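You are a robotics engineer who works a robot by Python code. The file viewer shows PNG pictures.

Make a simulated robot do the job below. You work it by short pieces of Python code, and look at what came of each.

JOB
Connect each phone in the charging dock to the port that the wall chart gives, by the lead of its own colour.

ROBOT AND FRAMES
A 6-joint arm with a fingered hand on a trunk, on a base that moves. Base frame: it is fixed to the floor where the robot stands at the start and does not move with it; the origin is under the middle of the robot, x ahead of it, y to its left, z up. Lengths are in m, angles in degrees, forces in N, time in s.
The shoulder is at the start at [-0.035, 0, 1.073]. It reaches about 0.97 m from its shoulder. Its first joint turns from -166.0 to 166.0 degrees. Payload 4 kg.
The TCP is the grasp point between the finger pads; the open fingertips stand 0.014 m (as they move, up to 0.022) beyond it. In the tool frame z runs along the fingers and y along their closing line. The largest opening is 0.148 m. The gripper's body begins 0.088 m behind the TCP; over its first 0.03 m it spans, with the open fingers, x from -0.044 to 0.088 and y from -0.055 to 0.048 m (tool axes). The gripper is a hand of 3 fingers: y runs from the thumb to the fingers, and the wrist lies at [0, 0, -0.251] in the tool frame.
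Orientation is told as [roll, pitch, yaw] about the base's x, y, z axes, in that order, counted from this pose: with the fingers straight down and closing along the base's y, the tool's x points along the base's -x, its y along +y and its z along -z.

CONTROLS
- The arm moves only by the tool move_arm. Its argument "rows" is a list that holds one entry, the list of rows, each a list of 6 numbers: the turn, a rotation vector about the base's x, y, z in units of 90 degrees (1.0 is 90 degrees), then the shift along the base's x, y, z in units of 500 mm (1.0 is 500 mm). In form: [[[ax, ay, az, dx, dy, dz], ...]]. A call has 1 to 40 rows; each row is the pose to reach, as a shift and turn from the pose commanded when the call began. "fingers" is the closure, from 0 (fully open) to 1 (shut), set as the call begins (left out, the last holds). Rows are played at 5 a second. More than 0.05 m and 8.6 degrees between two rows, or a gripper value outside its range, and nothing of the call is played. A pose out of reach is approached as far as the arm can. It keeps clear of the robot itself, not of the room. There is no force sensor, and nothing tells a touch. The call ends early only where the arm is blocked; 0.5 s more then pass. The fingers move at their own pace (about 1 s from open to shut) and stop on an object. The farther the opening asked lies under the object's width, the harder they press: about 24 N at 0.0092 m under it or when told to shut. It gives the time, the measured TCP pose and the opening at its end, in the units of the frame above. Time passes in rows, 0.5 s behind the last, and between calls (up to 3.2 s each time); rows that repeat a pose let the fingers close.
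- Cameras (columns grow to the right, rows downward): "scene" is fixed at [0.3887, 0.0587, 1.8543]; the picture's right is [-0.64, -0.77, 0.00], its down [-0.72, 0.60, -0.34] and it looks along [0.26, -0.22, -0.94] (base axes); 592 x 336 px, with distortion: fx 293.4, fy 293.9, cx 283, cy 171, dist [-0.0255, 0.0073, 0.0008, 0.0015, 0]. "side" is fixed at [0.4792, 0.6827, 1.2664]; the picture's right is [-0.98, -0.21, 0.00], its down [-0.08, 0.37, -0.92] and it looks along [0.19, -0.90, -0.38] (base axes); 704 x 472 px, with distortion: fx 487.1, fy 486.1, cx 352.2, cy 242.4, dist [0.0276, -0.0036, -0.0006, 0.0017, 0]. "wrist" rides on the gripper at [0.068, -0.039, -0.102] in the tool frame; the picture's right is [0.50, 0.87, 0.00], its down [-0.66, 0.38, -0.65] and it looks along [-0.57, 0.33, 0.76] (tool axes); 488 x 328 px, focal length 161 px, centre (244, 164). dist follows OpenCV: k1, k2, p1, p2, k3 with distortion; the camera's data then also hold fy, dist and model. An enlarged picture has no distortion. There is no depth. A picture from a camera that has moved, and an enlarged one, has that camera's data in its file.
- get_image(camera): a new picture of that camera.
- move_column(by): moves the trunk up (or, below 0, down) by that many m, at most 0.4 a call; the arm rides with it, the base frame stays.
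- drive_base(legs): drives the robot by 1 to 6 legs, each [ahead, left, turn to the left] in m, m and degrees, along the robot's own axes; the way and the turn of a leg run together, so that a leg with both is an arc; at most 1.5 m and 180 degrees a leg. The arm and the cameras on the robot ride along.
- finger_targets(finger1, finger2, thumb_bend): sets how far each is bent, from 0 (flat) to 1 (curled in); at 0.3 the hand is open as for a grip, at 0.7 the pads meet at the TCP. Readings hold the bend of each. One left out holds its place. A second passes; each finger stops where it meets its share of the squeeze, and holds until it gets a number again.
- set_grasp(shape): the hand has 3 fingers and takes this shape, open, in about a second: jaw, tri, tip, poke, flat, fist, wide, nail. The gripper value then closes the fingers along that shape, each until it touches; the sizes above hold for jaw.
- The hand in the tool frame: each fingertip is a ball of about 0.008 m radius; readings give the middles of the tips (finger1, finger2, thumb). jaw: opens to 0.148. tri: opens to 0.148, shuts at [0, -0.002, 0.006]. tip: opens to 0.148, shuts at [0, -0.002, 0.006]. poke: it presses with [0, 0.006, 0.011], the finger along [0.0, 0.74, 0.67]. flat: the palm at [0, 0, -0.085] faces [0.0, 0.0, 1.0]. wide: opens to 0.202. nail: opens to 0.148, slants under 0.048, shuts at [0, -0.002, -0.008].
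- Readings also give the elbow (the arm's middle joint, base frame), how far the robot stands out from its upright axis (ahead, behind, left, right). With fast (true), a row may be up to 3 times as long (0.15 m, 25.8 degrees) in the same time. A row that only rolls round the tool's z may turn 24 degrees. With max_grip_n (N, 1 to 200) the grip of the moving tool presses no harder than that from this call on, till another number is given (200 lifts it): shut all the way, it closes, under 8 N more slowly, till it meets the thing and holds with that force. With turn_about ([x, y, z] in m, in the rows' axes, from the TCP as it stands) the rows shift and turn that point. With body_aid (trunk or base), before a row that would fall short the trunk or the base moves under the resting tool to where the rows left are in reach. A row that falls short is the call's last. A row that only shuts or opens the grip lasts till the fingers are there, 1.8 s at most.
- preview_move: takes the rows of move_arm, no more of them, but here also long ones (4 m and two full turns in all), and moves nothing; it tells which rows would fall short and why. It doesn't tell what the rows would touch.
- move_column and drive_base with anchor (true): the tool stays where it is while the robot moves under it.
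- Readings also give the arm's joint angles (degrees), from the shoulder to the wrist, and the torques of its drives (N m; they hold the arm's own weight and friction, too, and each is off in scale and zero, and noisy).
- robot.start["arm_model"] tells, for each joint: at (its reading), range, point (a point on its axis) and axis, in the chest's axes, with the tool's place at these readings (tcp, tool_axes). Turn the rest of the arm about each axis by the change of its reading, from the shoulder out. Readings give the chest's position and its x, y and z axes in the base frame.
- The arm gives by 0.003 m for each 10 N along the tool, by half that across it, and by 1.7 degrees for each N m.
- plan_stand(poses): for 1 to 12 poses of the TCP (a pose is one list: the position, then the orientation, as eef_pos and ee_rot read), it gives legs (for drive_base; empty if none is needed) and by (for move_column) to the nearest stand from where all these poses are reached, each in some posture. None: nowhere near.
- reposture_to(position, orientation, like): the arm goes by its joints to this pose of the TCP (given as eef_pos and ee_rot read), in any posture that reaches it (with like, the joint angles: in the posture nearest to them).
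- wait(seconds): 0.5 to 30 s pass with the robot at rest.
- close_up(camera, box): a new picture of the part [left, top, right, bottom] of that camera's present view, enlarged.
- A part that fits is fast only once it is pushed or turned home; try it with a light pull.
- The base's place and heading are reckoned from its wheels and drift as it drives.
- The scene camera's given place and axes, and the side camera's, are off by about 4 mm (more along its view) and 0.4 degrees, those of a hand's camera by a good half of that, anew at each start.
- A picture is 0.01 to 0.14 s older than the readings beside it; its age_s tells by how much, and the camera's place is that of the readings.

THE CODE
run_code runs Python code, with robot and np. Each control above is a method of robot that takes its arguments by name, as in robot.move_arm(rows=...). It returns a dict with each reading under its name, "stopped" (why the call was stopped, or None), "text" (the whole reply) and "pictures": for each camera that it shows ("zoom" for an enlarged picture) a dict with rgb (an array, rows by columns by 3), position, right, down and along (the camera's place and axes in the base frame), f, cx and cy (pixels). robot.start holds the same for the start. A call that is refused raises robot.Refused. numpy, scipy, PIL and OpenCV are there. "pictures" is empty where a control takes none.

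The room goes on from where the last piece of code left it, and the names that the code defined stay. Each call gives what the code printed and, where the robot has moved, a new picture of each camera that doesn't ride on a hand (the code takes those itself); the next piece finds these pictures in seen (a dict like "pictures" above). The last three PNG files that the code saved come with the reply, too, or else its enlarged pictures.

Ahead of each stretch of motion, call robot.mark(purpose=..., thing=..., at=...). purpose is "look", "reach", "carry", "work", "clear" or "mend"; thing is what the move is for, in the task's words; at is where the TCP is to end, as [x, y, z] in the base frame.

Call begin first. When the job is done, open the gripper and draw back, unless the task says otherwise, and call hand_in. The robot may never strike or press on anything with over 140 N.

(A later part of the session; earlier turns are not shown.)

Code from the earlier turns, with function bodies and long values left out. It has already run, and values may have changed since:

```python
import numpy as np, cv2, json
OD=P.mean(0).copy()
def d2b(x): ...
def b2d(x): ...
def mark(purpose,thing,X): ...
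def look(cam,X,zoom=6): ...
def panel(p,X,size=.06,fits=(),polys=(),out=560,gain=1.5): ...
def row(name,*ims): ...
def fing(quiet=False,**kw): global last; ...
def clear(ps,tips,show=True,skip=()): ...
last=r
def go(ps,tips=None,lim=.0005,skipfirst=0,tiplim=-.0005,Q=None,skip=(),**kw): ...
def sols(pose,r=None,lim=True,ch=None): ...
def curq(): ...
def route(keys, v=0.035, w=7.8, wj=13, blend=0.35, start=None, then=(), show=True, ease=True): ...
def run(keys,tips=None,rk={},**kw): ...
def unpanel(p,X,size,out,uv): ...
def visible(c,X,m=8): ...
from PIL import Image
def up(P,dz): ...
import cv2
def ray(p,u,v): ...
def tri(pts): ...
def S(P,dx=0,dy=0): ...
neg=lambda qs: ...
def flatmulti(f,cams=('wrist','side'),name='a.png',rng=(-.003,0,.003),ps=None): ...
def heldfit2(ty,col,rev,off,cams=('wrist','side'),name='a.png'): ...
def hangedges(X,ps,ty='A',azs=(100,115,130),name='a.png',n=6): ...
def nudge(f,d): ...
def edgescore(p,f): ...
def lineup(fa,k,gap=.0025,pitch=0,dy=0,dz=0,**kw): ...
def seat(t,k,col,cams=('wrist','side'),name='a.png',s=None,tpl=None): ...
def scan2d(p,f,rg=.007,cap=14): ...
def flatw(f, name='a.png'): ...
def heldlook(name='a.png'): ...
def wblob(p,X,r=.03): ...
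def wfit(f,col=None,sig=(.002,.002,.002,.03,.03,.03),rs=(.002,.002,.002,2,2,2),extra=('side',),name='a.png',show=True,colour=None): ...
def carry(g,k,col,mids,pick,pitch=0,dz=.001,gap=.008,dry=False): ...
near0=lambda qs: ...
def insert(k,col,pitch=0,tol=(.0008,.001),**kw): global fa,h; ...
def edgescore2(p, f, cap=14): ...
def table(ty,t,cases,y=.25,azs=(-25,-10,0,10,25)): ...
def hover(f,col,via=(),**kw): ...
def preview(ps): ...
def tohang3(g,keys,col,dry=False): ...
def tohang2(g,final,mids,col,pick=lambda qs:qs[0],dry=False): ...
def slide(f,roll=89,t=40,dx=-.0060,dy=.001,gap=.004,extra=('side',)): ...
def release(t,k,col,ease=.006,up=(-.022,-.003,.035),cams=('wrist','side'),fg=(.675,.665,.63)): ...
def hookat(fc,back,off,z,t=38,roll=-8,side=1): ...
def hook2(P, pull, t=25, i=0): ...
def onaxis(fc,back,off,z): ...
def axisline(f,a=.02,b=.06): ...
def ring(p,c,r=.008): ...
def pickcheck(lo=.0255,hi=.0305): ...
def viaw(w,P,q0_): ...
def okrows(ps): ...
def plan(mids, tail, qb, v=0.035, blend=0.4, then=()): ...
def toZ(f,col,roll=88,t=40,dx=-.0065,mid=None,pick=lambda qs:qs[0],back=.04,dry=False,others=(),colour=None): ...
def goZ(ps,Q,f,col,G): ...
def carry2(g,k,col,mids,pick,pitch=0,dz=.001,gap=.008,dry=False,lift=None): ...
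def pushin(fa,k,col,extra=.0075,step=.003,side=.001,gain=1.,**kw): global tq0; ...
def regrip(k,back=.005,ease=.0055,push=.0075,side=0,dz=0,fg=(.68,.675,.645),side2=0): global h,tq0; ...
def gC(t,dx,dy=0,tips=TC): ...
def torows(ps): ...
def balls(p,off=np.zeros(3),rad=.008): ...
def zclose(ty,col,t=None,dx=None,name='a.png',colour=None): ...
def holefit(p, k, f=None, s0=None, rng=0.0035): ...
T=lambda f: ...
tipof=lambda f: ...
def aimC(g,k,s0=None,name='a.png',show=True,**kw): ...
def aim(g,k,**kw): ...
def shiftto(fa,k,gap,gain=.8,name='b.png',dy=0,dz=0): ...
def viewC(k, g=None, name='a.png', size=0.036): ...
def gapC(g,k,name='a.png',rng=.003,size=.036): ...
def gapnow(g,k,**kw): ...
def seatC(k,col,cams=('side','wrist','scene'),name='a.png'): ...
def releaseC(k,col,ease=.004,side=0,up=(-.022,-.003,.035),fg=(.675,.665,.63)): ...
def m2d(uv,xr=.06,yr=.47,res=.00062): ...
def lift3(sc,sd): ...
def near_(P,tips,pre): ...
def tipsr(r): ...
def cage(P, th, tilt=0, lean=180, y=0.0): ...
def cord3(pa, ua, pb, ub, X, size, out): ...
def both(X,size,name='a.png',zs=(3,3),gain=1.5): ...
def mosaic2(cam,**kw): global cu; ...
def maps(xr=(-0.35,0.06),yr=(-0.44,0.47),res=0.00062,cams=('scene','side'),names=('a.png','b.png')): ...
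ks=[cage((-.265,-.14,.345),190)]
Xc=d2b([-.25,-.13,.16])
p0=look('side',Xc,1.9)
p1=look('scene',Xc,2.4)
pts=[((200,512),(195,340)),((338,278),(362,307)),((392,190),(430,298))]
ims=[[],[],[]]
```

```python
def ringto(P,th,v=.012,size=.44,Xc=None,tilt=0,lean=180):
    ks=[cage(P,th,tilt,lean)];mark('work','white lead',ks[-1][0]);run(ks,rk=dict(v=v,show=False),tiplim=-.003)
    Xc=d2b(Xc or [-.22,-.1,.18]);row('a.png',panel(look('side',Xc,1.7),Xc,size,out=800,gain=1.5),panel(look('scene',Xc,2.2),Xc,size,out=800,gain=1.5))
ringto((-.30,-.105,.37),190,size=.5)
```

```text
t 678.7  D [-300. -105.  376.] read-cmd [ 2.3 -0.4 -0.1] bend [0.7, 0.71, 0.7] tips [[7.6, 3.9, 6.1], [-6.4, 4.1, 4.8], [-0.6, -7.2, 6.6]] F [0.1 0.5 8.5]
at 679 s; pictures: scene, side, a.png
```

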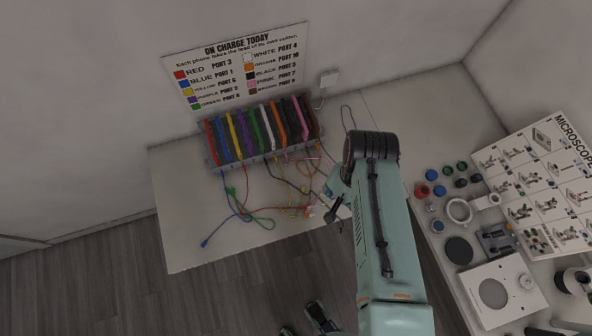

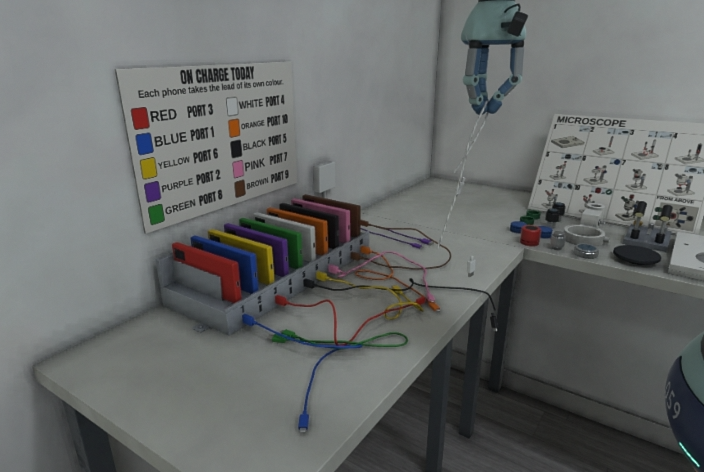

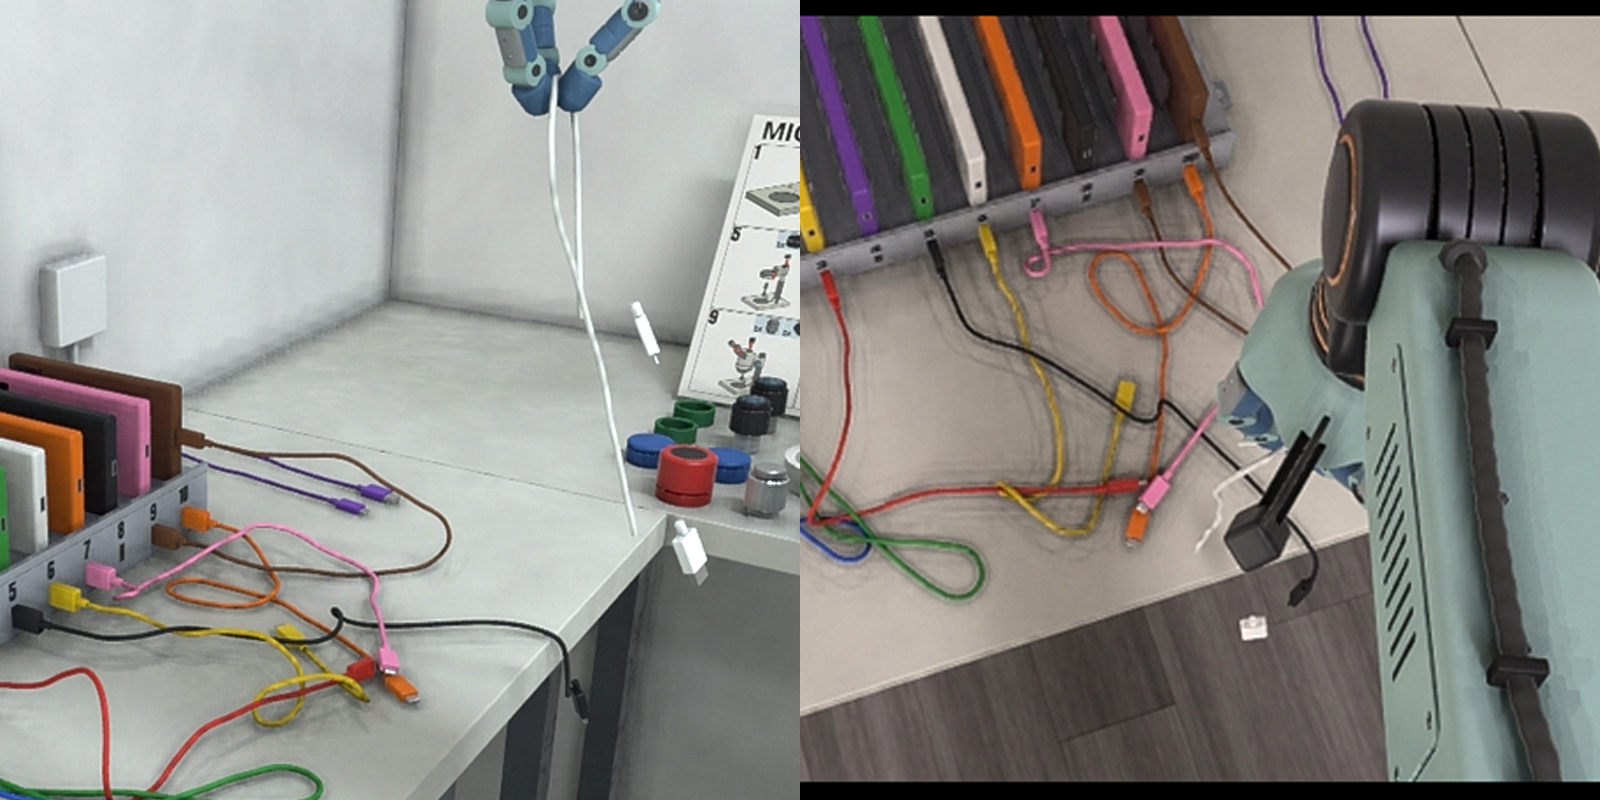

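```python
Xc=d2b([-.27,-.1,.18]);row('c.png',panel(look('side',Xc,1.7),Xc,.5,out=800,gain=1.5),panel(look('wrist',Xc,1.5),Xc,.25,out=800,gain=1.5));maps(xr=(-.40,.06),yr=(-.44,.36))
```

```text
at 684 s; pictures: c.png, a.png, b.png
```

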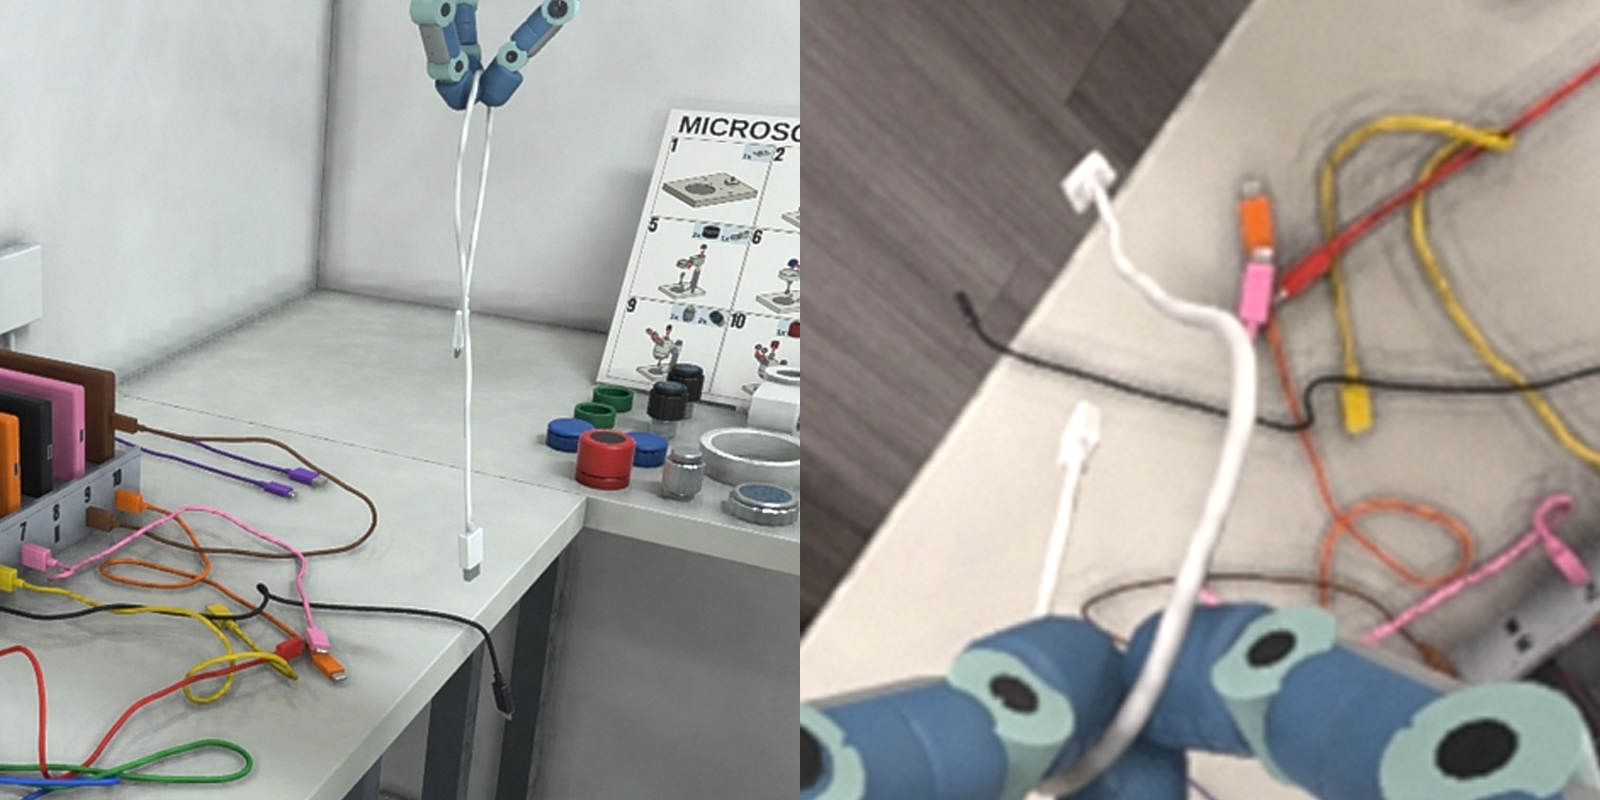

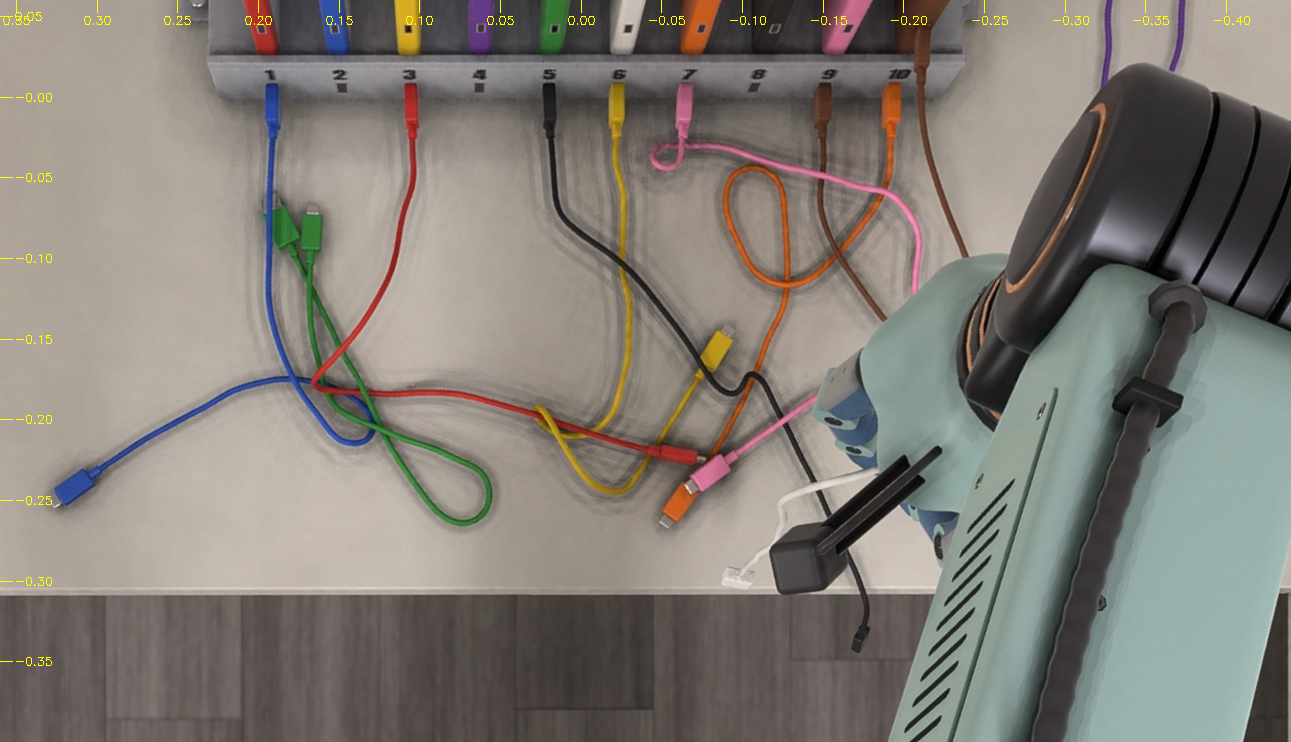

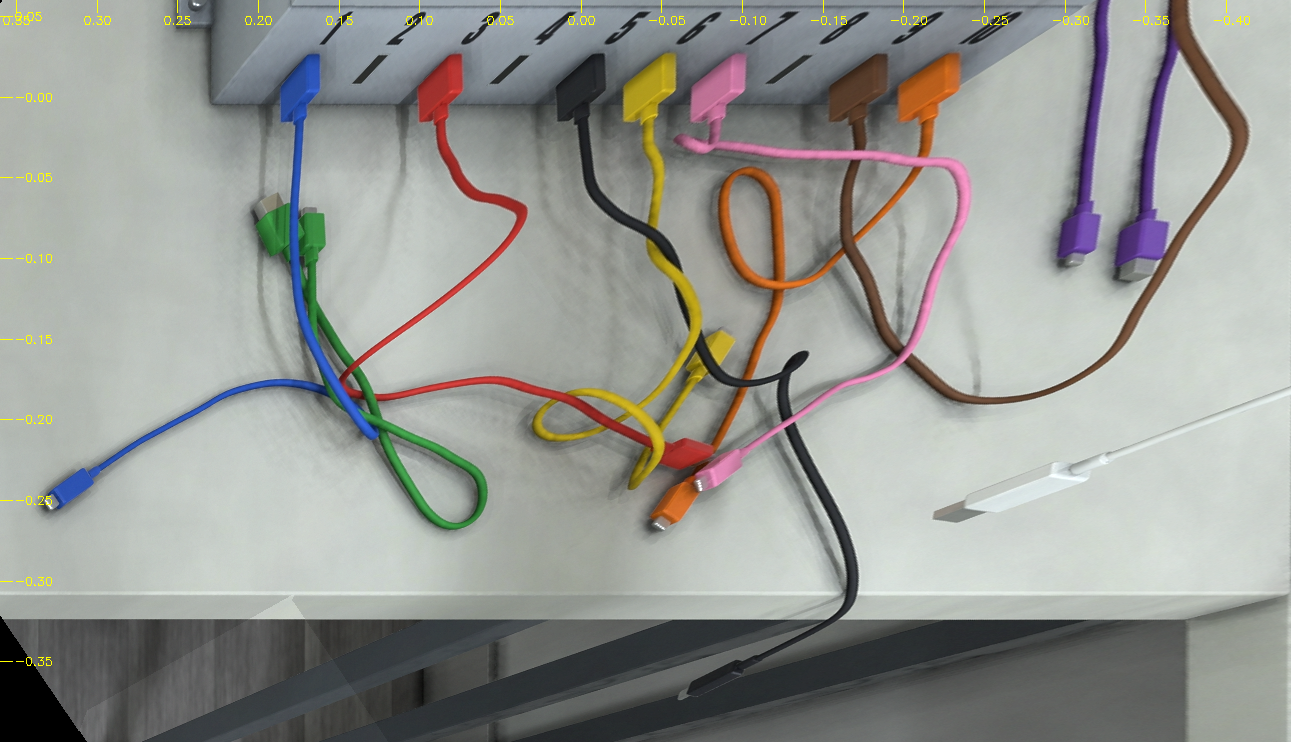

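```python
ks=[cage((-.28,.05,.385),190),cage((-.31,.27,.38),185),cage((-.35,.36,.33),180),cage((-.345,.365,.215),180)];print([S(k_) for k_ in ks])
ps,Q=route(ks,v=.028,blend=.4);print(okrows(ps));mark('mend','white lead',ks[-1][0]);go(ps,Q=Q)
Xc=d2b([-.33,.36,.0]);print([visible(c,d2b([-.33,.36,-.1])) for c in ('side','scene','wrist')]);row('a.png',panel(look('wrist',Xc,1.6),Xc,.3,out=700,gain=1.5),panel(look('scene',Xc,3),Xc,.3,out=700,gain=1.5))
```

```text
[[[23, 6, 95, 2, 73, -11]], [[-7, 10, 90, -1, 74, 24]], [[-18, 15, 92, -2, 67, 41]], [[-18, 23, 100, -2, 51, 42]]]
rows 24 keys [[4, 71, -33], [2, 73, -11], [-1, 74, 24], [-2, 67, 41], [-2, 51, 42]] later []
True

t 689.4  D [-345.  365.  221.] read-cmd [ 2.1  0.8 -0.1] bend [0.7, 0.7, 0.7] tips [[7.6, 3.9, 6.1], [-6.4, 4.1, 4.8], [-0.6, -7.2, 6.6]] F [-0.2  0.2  8.5]
[np.False_, np.True_, np.True_]
at 690 s; pictures: scene, side, a.png
```

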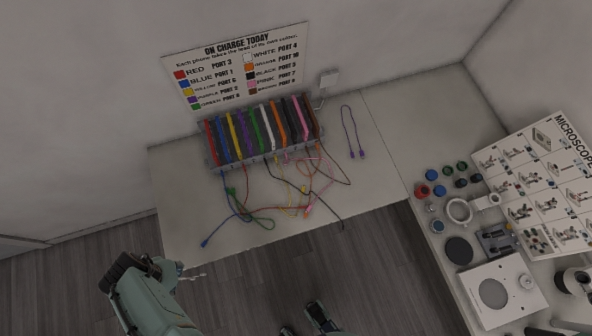

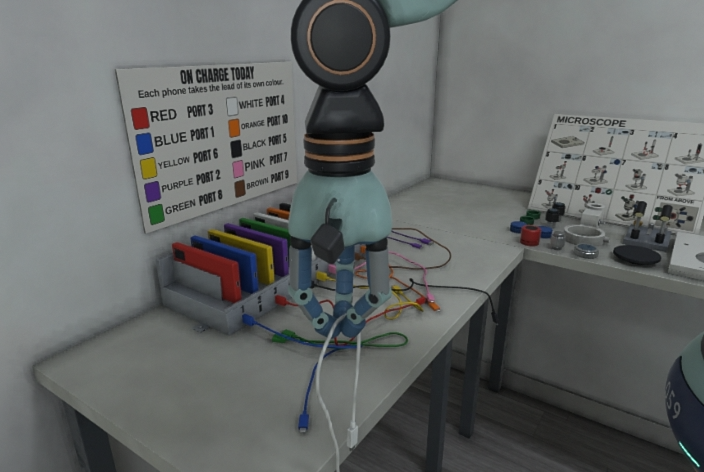

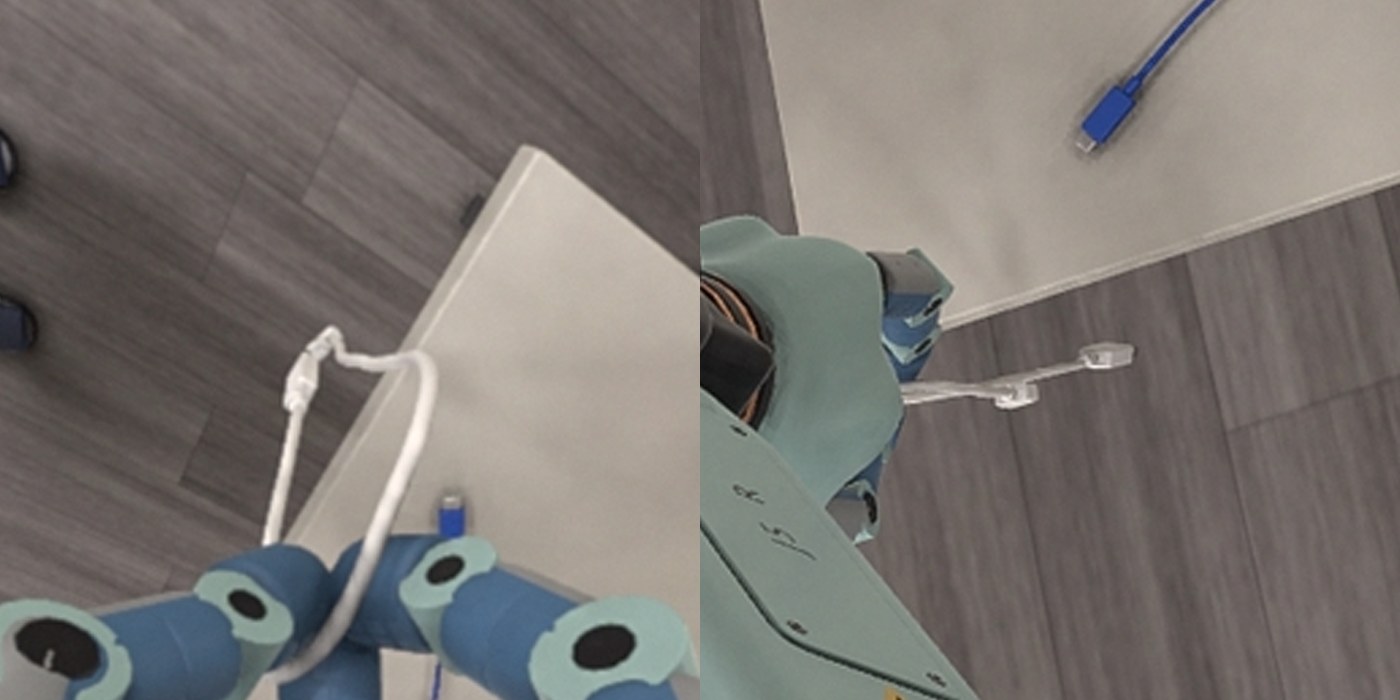

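```python
ks=[cage((-.33,.365,.178),180),cage((-.27,.378,.172),180),cage((-.215,.398,.148),180),cage((-.16,.39,.095),180),cage((-.135,.37,.028),180)]
mark('mend','white lead',ks[-1][0]);run(ks,rk=dict(v=.018,blend=.3,show=False))
Xc=d2b([-.22,.37,.0]);row('a.png',panel(look('wrist',Xc,1.2),Xc,.3,out=700,gain=1.5),panel(look('side',Xc,2.5),Xc,.3,out=700,gain=1.5))
```

```text
table:15.3 nail3@19
t 694.4  D [-135.  370.   34.] read-cmd [0.4 1.4 0.2] bend [0.7, 0.7, 0.7] tips [[7.6, 3.9, 6.1], [-6.4, 4.1, 4.8], [-0.6, -7.2, 6.6]] F [ 0.3  0.8 -2.8]
at 694 s; pictures: scene, side, a.png
```

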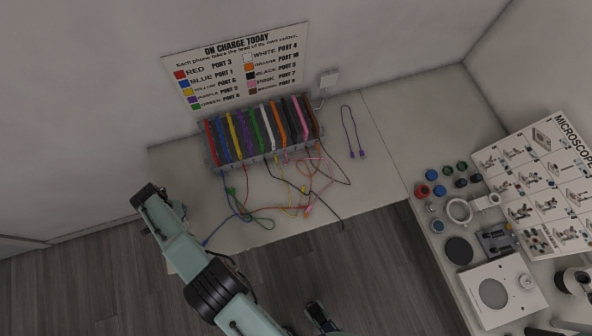

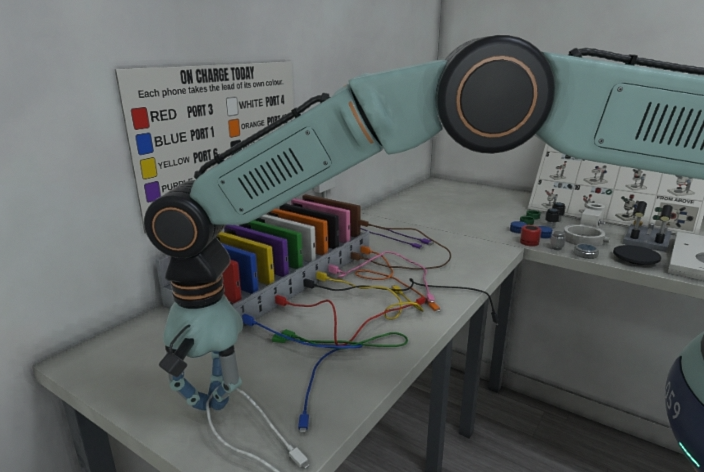

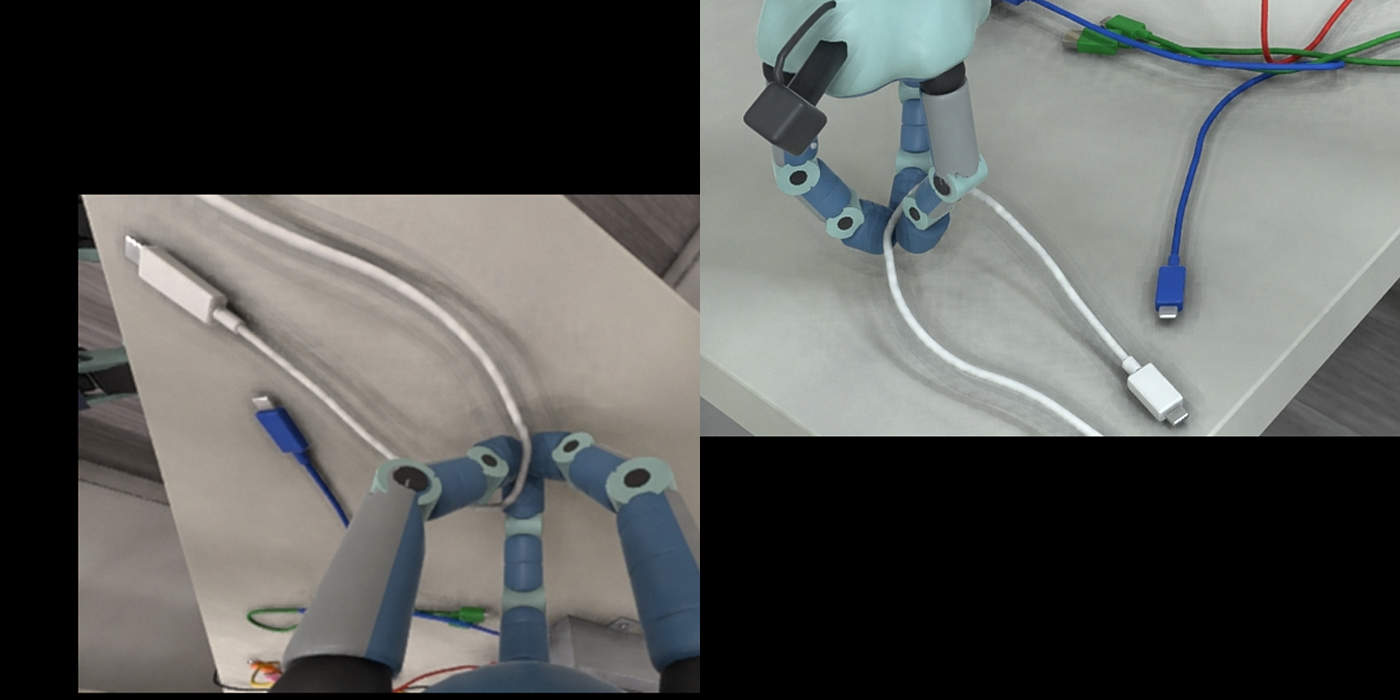

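```python
mark('clear','white lead',cage((-.15,.30,.13),180)[0]);fing(finger1=.56,finger2=.56,thumb_bend=.54,quiet=True)
run([cage((-.137,.37,.075),180),cage((-.15,.33,.12),180)],rk=dict(v=.018,blend=.25,show=False))
Xc=d2b([-.27,.38,-.03]);row('c.png',panel(look('wrist',Xc,1.2),Xc,.3,out=700,gain=1.5),panel(look('scene',Xc,2.5),Xc,.3,out=700,gain=1.5));maps()
```

```text
table:18.5 nail1@0
t 697.7  D [-150.  330.  126.] read-cmd [1.3 2.6 0.9] bend [0.56, 0.56, 0.54] tips [[29.4, 17.5, 6.2], [-29.3, 16.2, 6.0], [-0.1, -36.6, 5.9]] F [ 0.5  1.  -1.1]
at 699 s; pictures: scene, side, c.png, a.png, b.png
```

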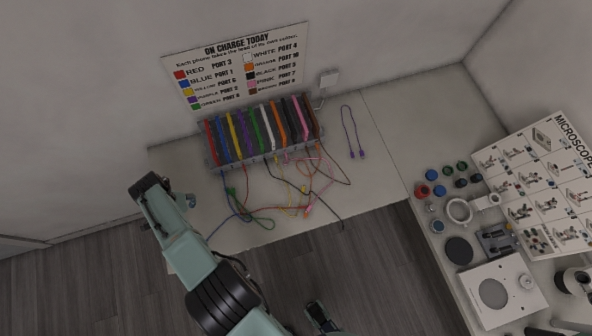

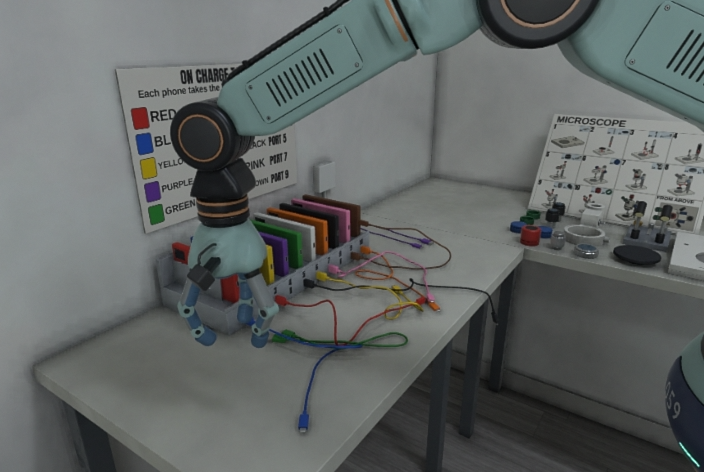

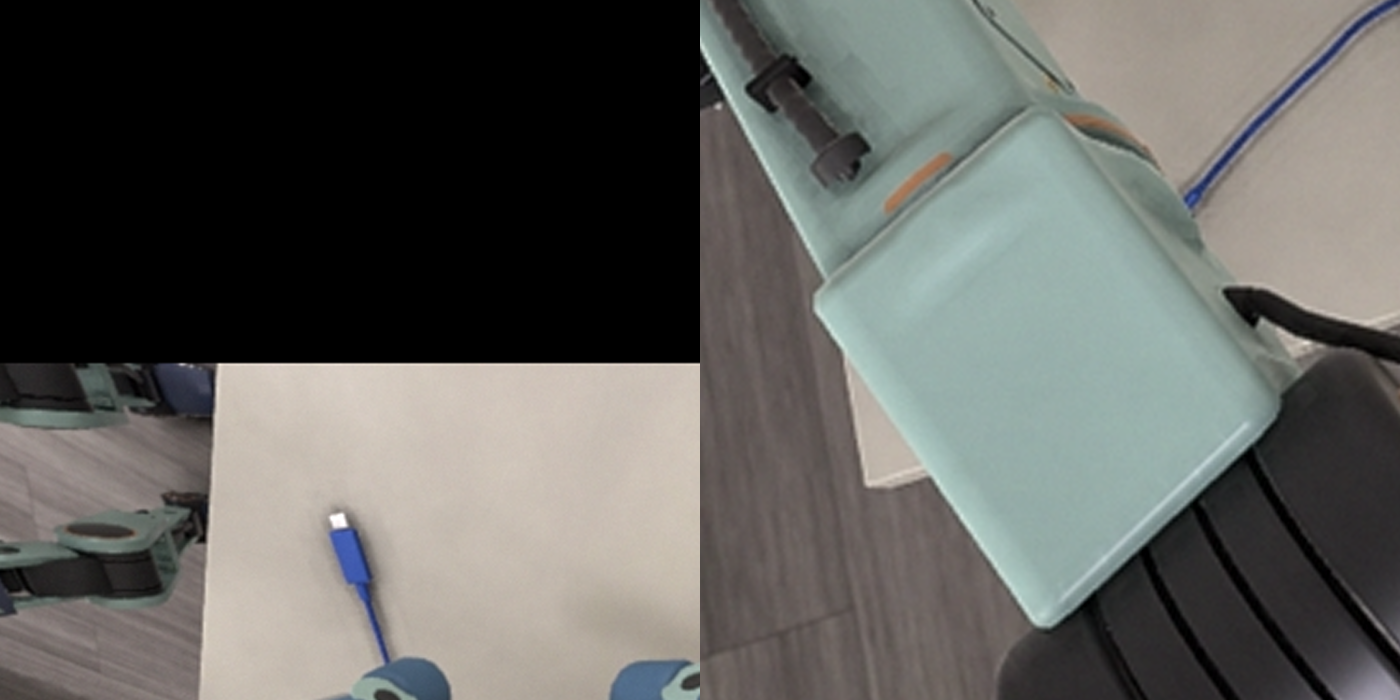

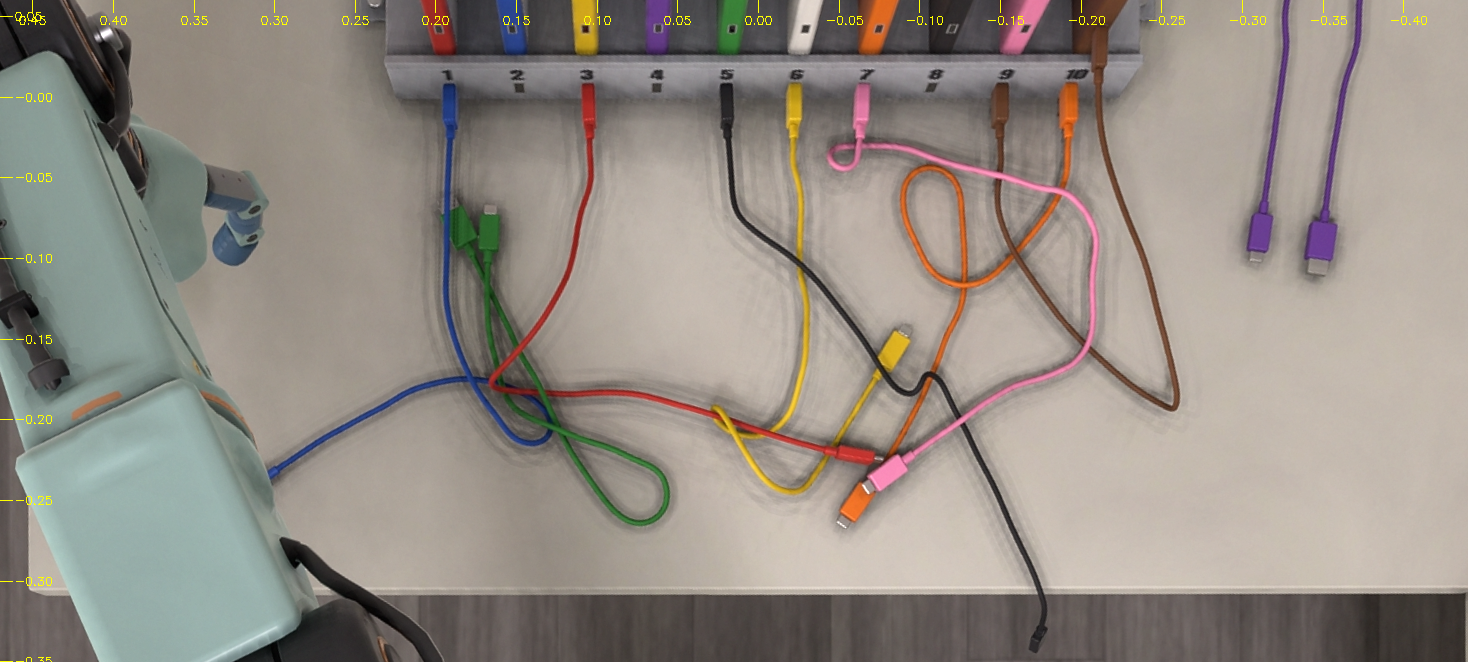

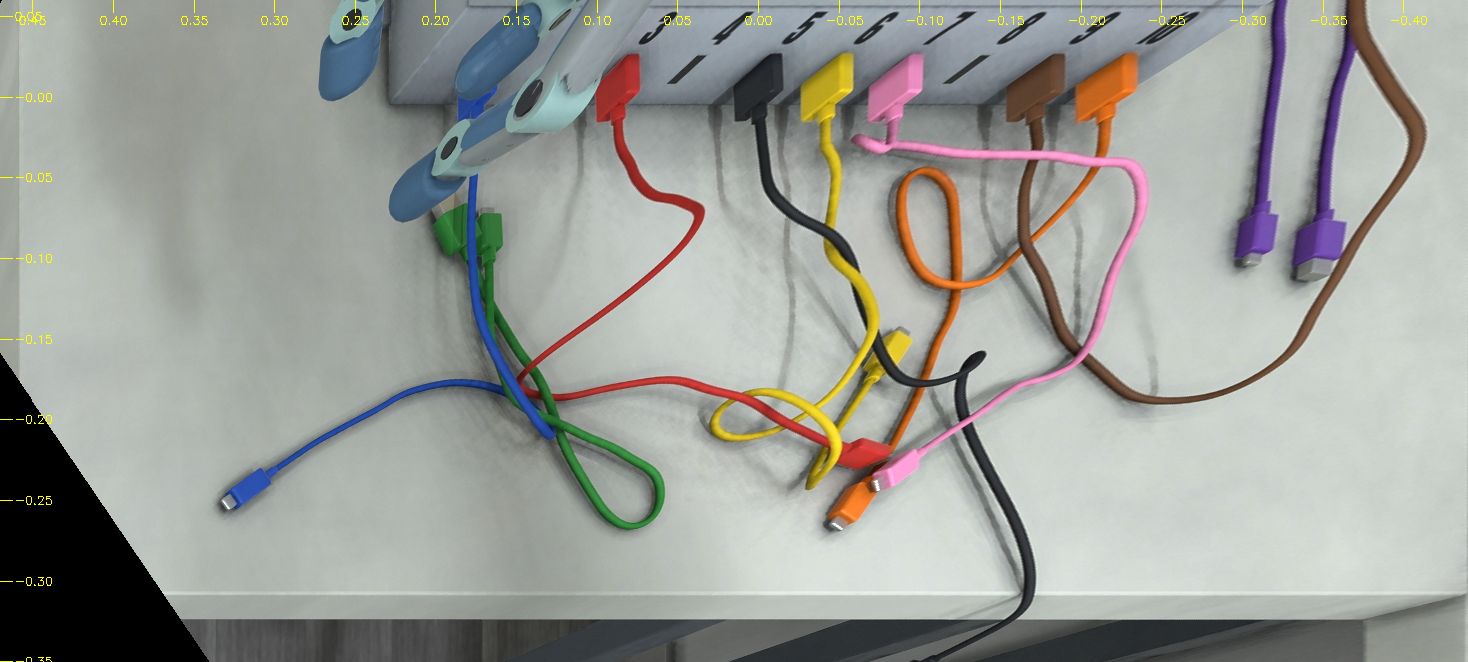

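```python
Pk=lift3([(1000,177),(1065,191),(1095,235),(1093,300),(1085,355),(1050,377),(1010,389),(985,403),(960,420),(925,445),(890,470)],[(900,147),(1000,153),(1100,160),(1132,165),(1142,195),(1130,240),(1110,290),(1095,345),(1060,373),(1020,387),(985,408),(950,430),(915,455),(895,470)])
Xc=d2b([-.215,-.09,.01]);row('a.png',panel(look('scene',Xc,6),Xc,.14,out=800,gain=1.5),panel(look('side',Xc,5),Xc,.14,out=800,gain=1.5))
p=robot.get_image(camera='wrist')['pictures']['wrist'];Image.fromarray(np.clip(cv2.resize(p['rgb'],None,fx=2.4,fy=2.4,interpolation=cv2.INTER_CUBIC)*1.5,0,255).astype(np.uint8)).save('b.png')
```

```text
[-56, -146, 21] z range [20. 22.] | [-66, -185, 26] z range [25. 26.] | [-91, -205, 20] z range [20. 20.] | [-128, -206, 11] z range [10. 12.] | [-160, -203, 3] z range [2. 5.] | [-175, -180, 8] z range [ 0. 10.] | [-186, -151, 26] z range [25. 28.] | [-192, -139, 14] z range [12. 33.] | [-202, -124, 11] z range [ 8. 14.] | [-217, -103, 8] z range [ 7. 10.] | [-232, -81, 9] z range [ 7. 11.] |
at 699 s; pictures: a.png, b.png
```

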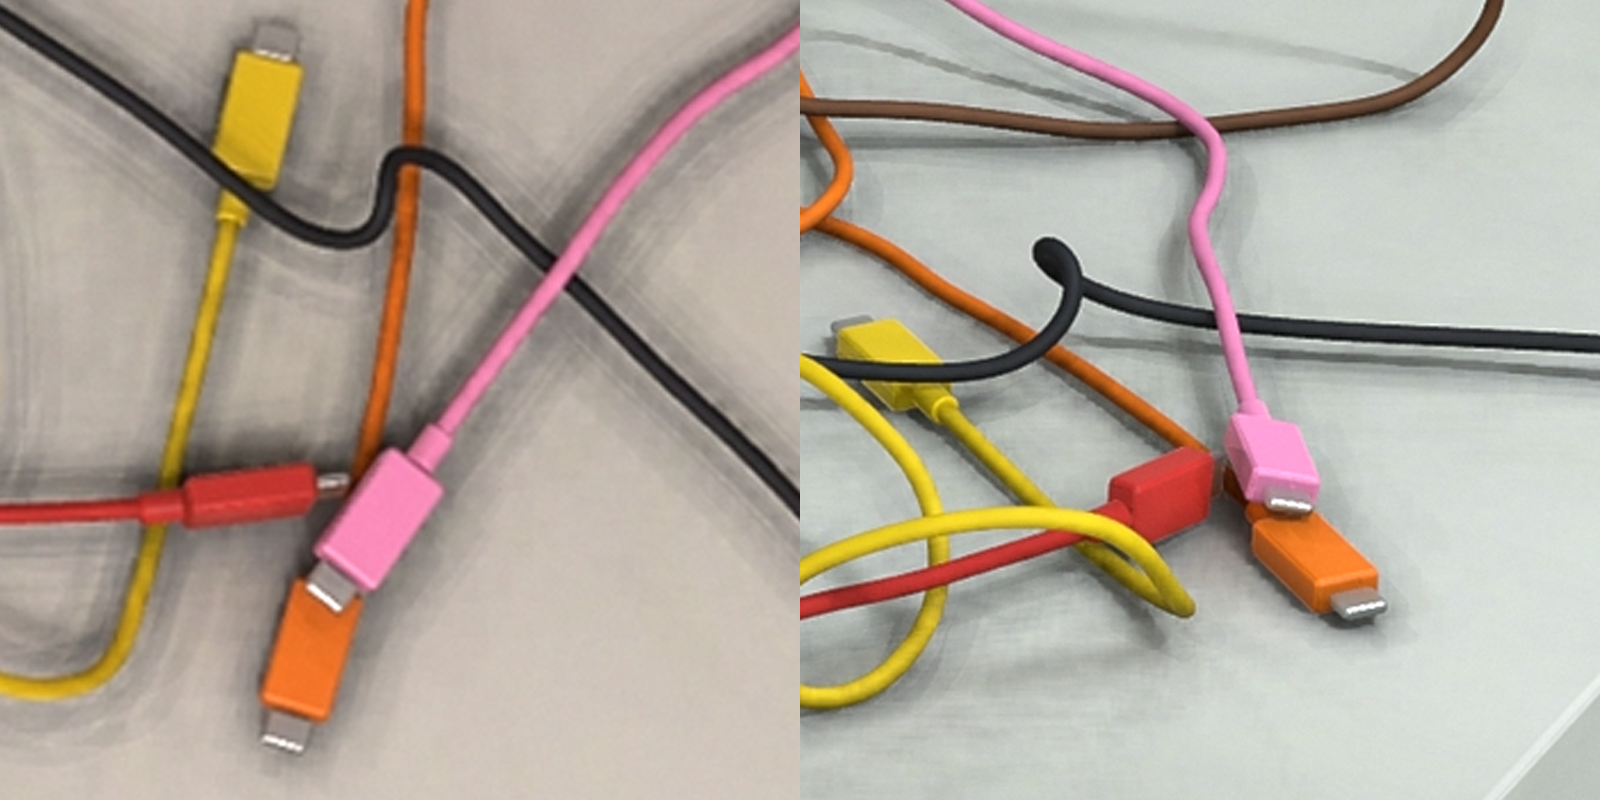

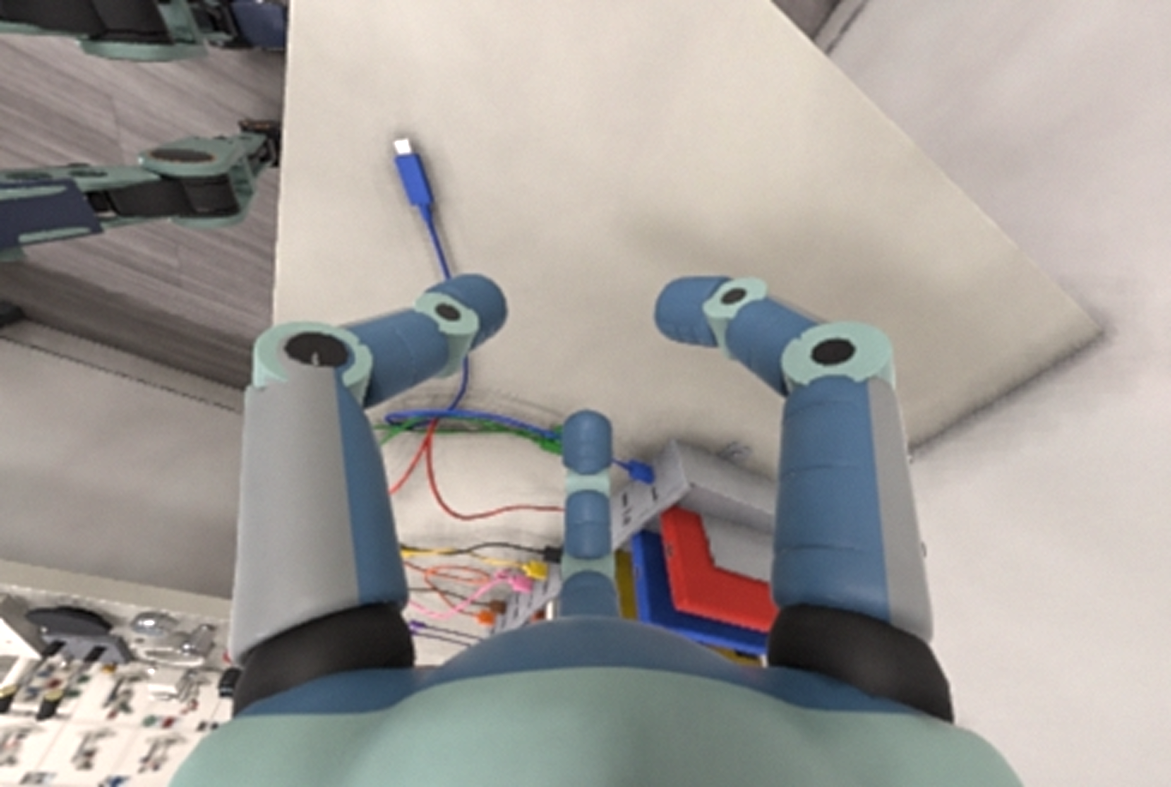

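```python
PK=np.array([-.186,-.151,.011])
for th in (28,208): print(th,S(cage(PK+[0,0,.025],th,y=-.006)))
hv=cage(PK+[0,0,.027],208,y=-.006);qa=curq();qb=near0(sols(hv))
ps,Q=plan([(.45,(-.19,.08,.15))],[up(hv,.04),hv],qb);clear(ps,tipsr(.028))
mark('reach','pink lead',cage(PK,208,y=-.006)[0]);fing(finger1=.62,finger2=.62,thumb_bend=.61,quiet=True);go(ps,Q=Q,tips=tipsr(.028))
Xw=d2b(PK);pa,pb=look('wrist',Xw,2.6),look('side',Xw,6);row('a.png',*[panel(p,Xw,.10,out=560,gain=1.5) for p in (pa,pb)])
Xf=d2b([-.35,.38,-.79]);row('b.png',panel(look('scene',Xf,3),Xf,.7,out=800,gain=2.))
```

```text
28 [[42, 50, 85, 6, 40, 128]]
208 [[41, 51, 83, 6, 41, -51]]
rows 18 variant 0 7.8 from [-1. 59. 26.] to [  6.  41. -51.] twist (28, 29) q3 90.0
table:25.3 nail3@17
table:25.3 nail3@17
t 703.6  D [-180.7 -148.2   44. ] read-cmd [3.4 0.3 1. ] bend [0.62, 0.62, 0.61] tips [[19.5, 11.4, 6.6], [-20.4, 11.6, 6.3], [0.1, -25.1, 5.7]] F [1.2 0.7 1.8]
at 704 s; pictures: scene, side, a.png, b.png
```

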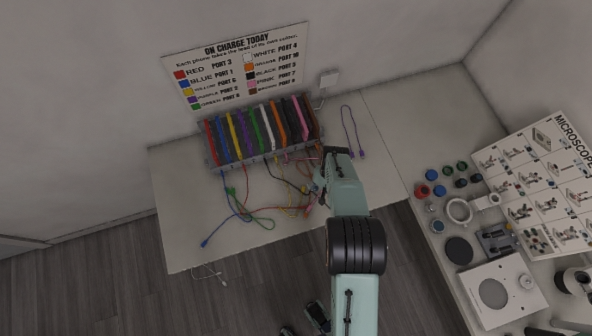

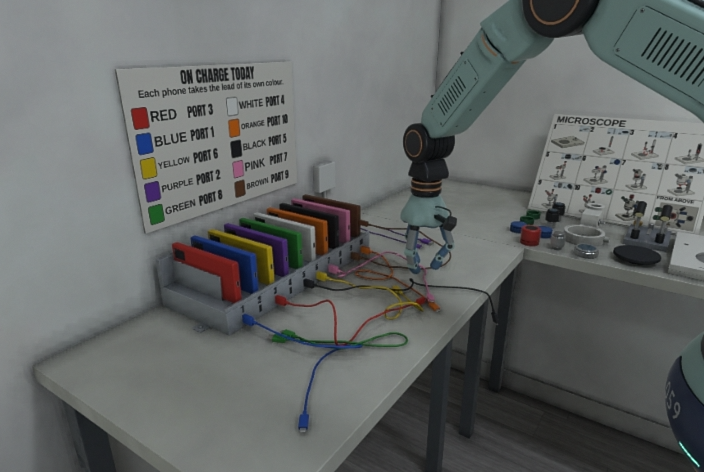

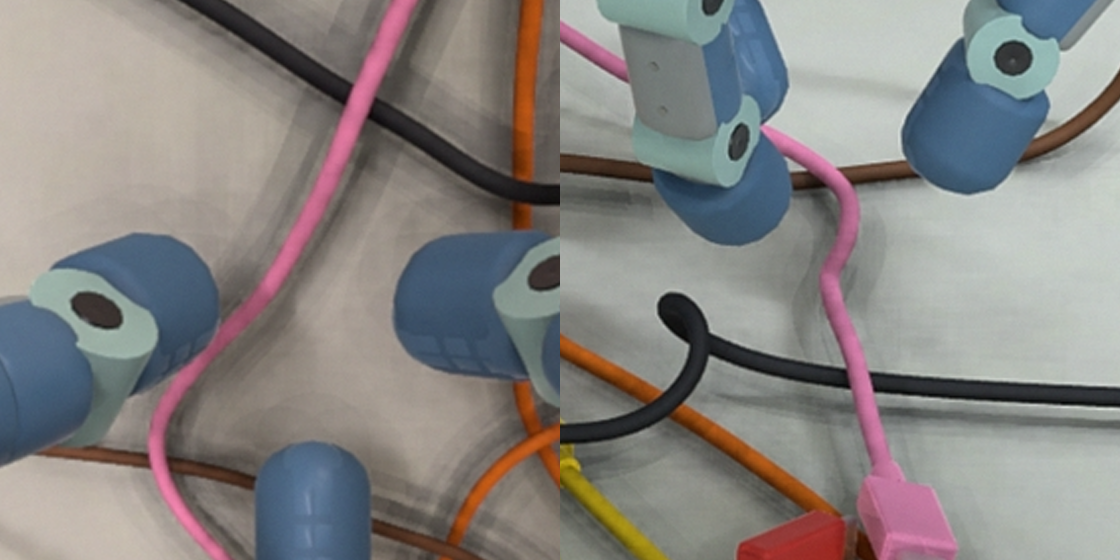

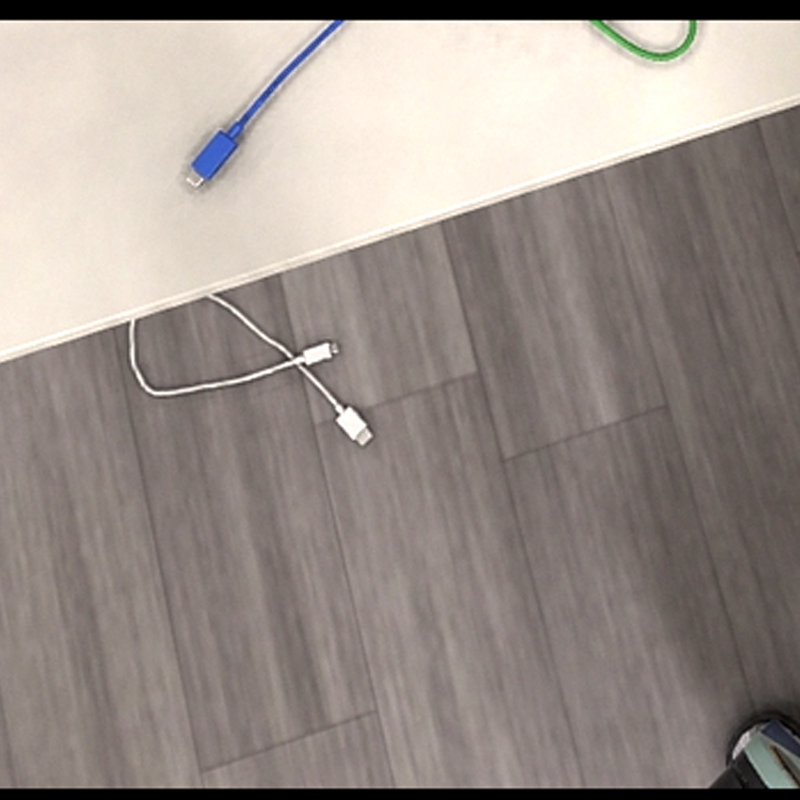

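```python
Pk=cord3(pa,[(385,45),(360,100),(330,175),(295,245),(265,293),(225,335),(180,385)],pb,[(290,190),(291,215),(283,245),(270,272),(272,295),(284,325),(296,365),(305,410),(316,445),(324,465)],Xw,.10,560)
Bk=cord3(pa,[(220,15),(300,70),(420,140),(500,185)],pb,[(140,335),(180,357),(240,373),(300,381),(400,388),(550,395)],Xw,.10,560);Image.new('RGB',(8,8)).save('a.png')
```

```text
[[-208.7, -116.7, 5.1], [-203.8, -124.0, 5.8], [-196.6, -134.0, 8.1], [-188.6, -146.2, 7.0], [-181.9, -157.4, 3.6], [-174.4, -172.9, -4.3], [-164.0, -194.2, -14.3]]
[[-226.1, -135.3, 7.3], [-213.1, -129.5, 6.9], [-194.1, -118.5, 8.8], [-182.8, -110.5, 14.1]]
at 704 s; pictures: a.png
```

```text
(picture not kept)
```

```python
def onplaneZ(p,uv,X,size,out,z):
    o,d=ray(p,*unpanel(p,X,size,out,uv));return b2d(o+d*((OD[2]+z-o[2])/d[2]))
for uv,z in (((360,100),.011),((330,175),.0095),((295,245),.008),((265,293),.006)): print(onplaneZ(pa,uv,Xw,.10,560,z))
a_,b_=onplaneZ(pa,(330,175),Xw,.10,560,.0095),onplaneZ(pa,(265,293),Xw,.10,560,.006);PK=onplaneZ(pa,(297,240),Xw,.10,560,.008);th=np.degrees(np.arctan2(*(a_-b_)[[1,0]]))+90;print(PK,th)
c_=cage([PK[0],PK[1],.0092],th,y=-.003);run([up(c_,.012),c_],rk=dict(v=.009,show=False,blend=.15),tips=tipsr(.024),tiplim=-.005,quiet=True);tq0=last['joint torques']
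fing(finger1=.71,finger2=.71,thumb_bend=.715)
row('a.png',*[panel(p,Xw,.08,out=560,gain=1.5) for p in (look('wrist',Xw,3),look('side',Xw,6))])
```

```text
[-0.2054 -0.1233  0.011 ]
[-0.1972 -0.1337  0.0095]
[-0.189  -0.1459  0.008 ]
[-0.1829 -0.1565  0.006 ]
[-0.1896 -0.1451  0.008 ] 211.96063213761136
table:13.8 f1L1@5 | table:-3.3 nail3@5
t 706.4  D [-187.1 -143.5   15.2] read-cmd [1.9 1.9 0.8] bend [0.68, 0.68, 0.7] tips [[10.2, 5.1, 6.7], [-10.1, 4.7, 6.5], [0.1, -8.0, 6.0]] F [ 0.5  0.4 -1.4]
at 706 s; pictures: scene, side, a.png
```

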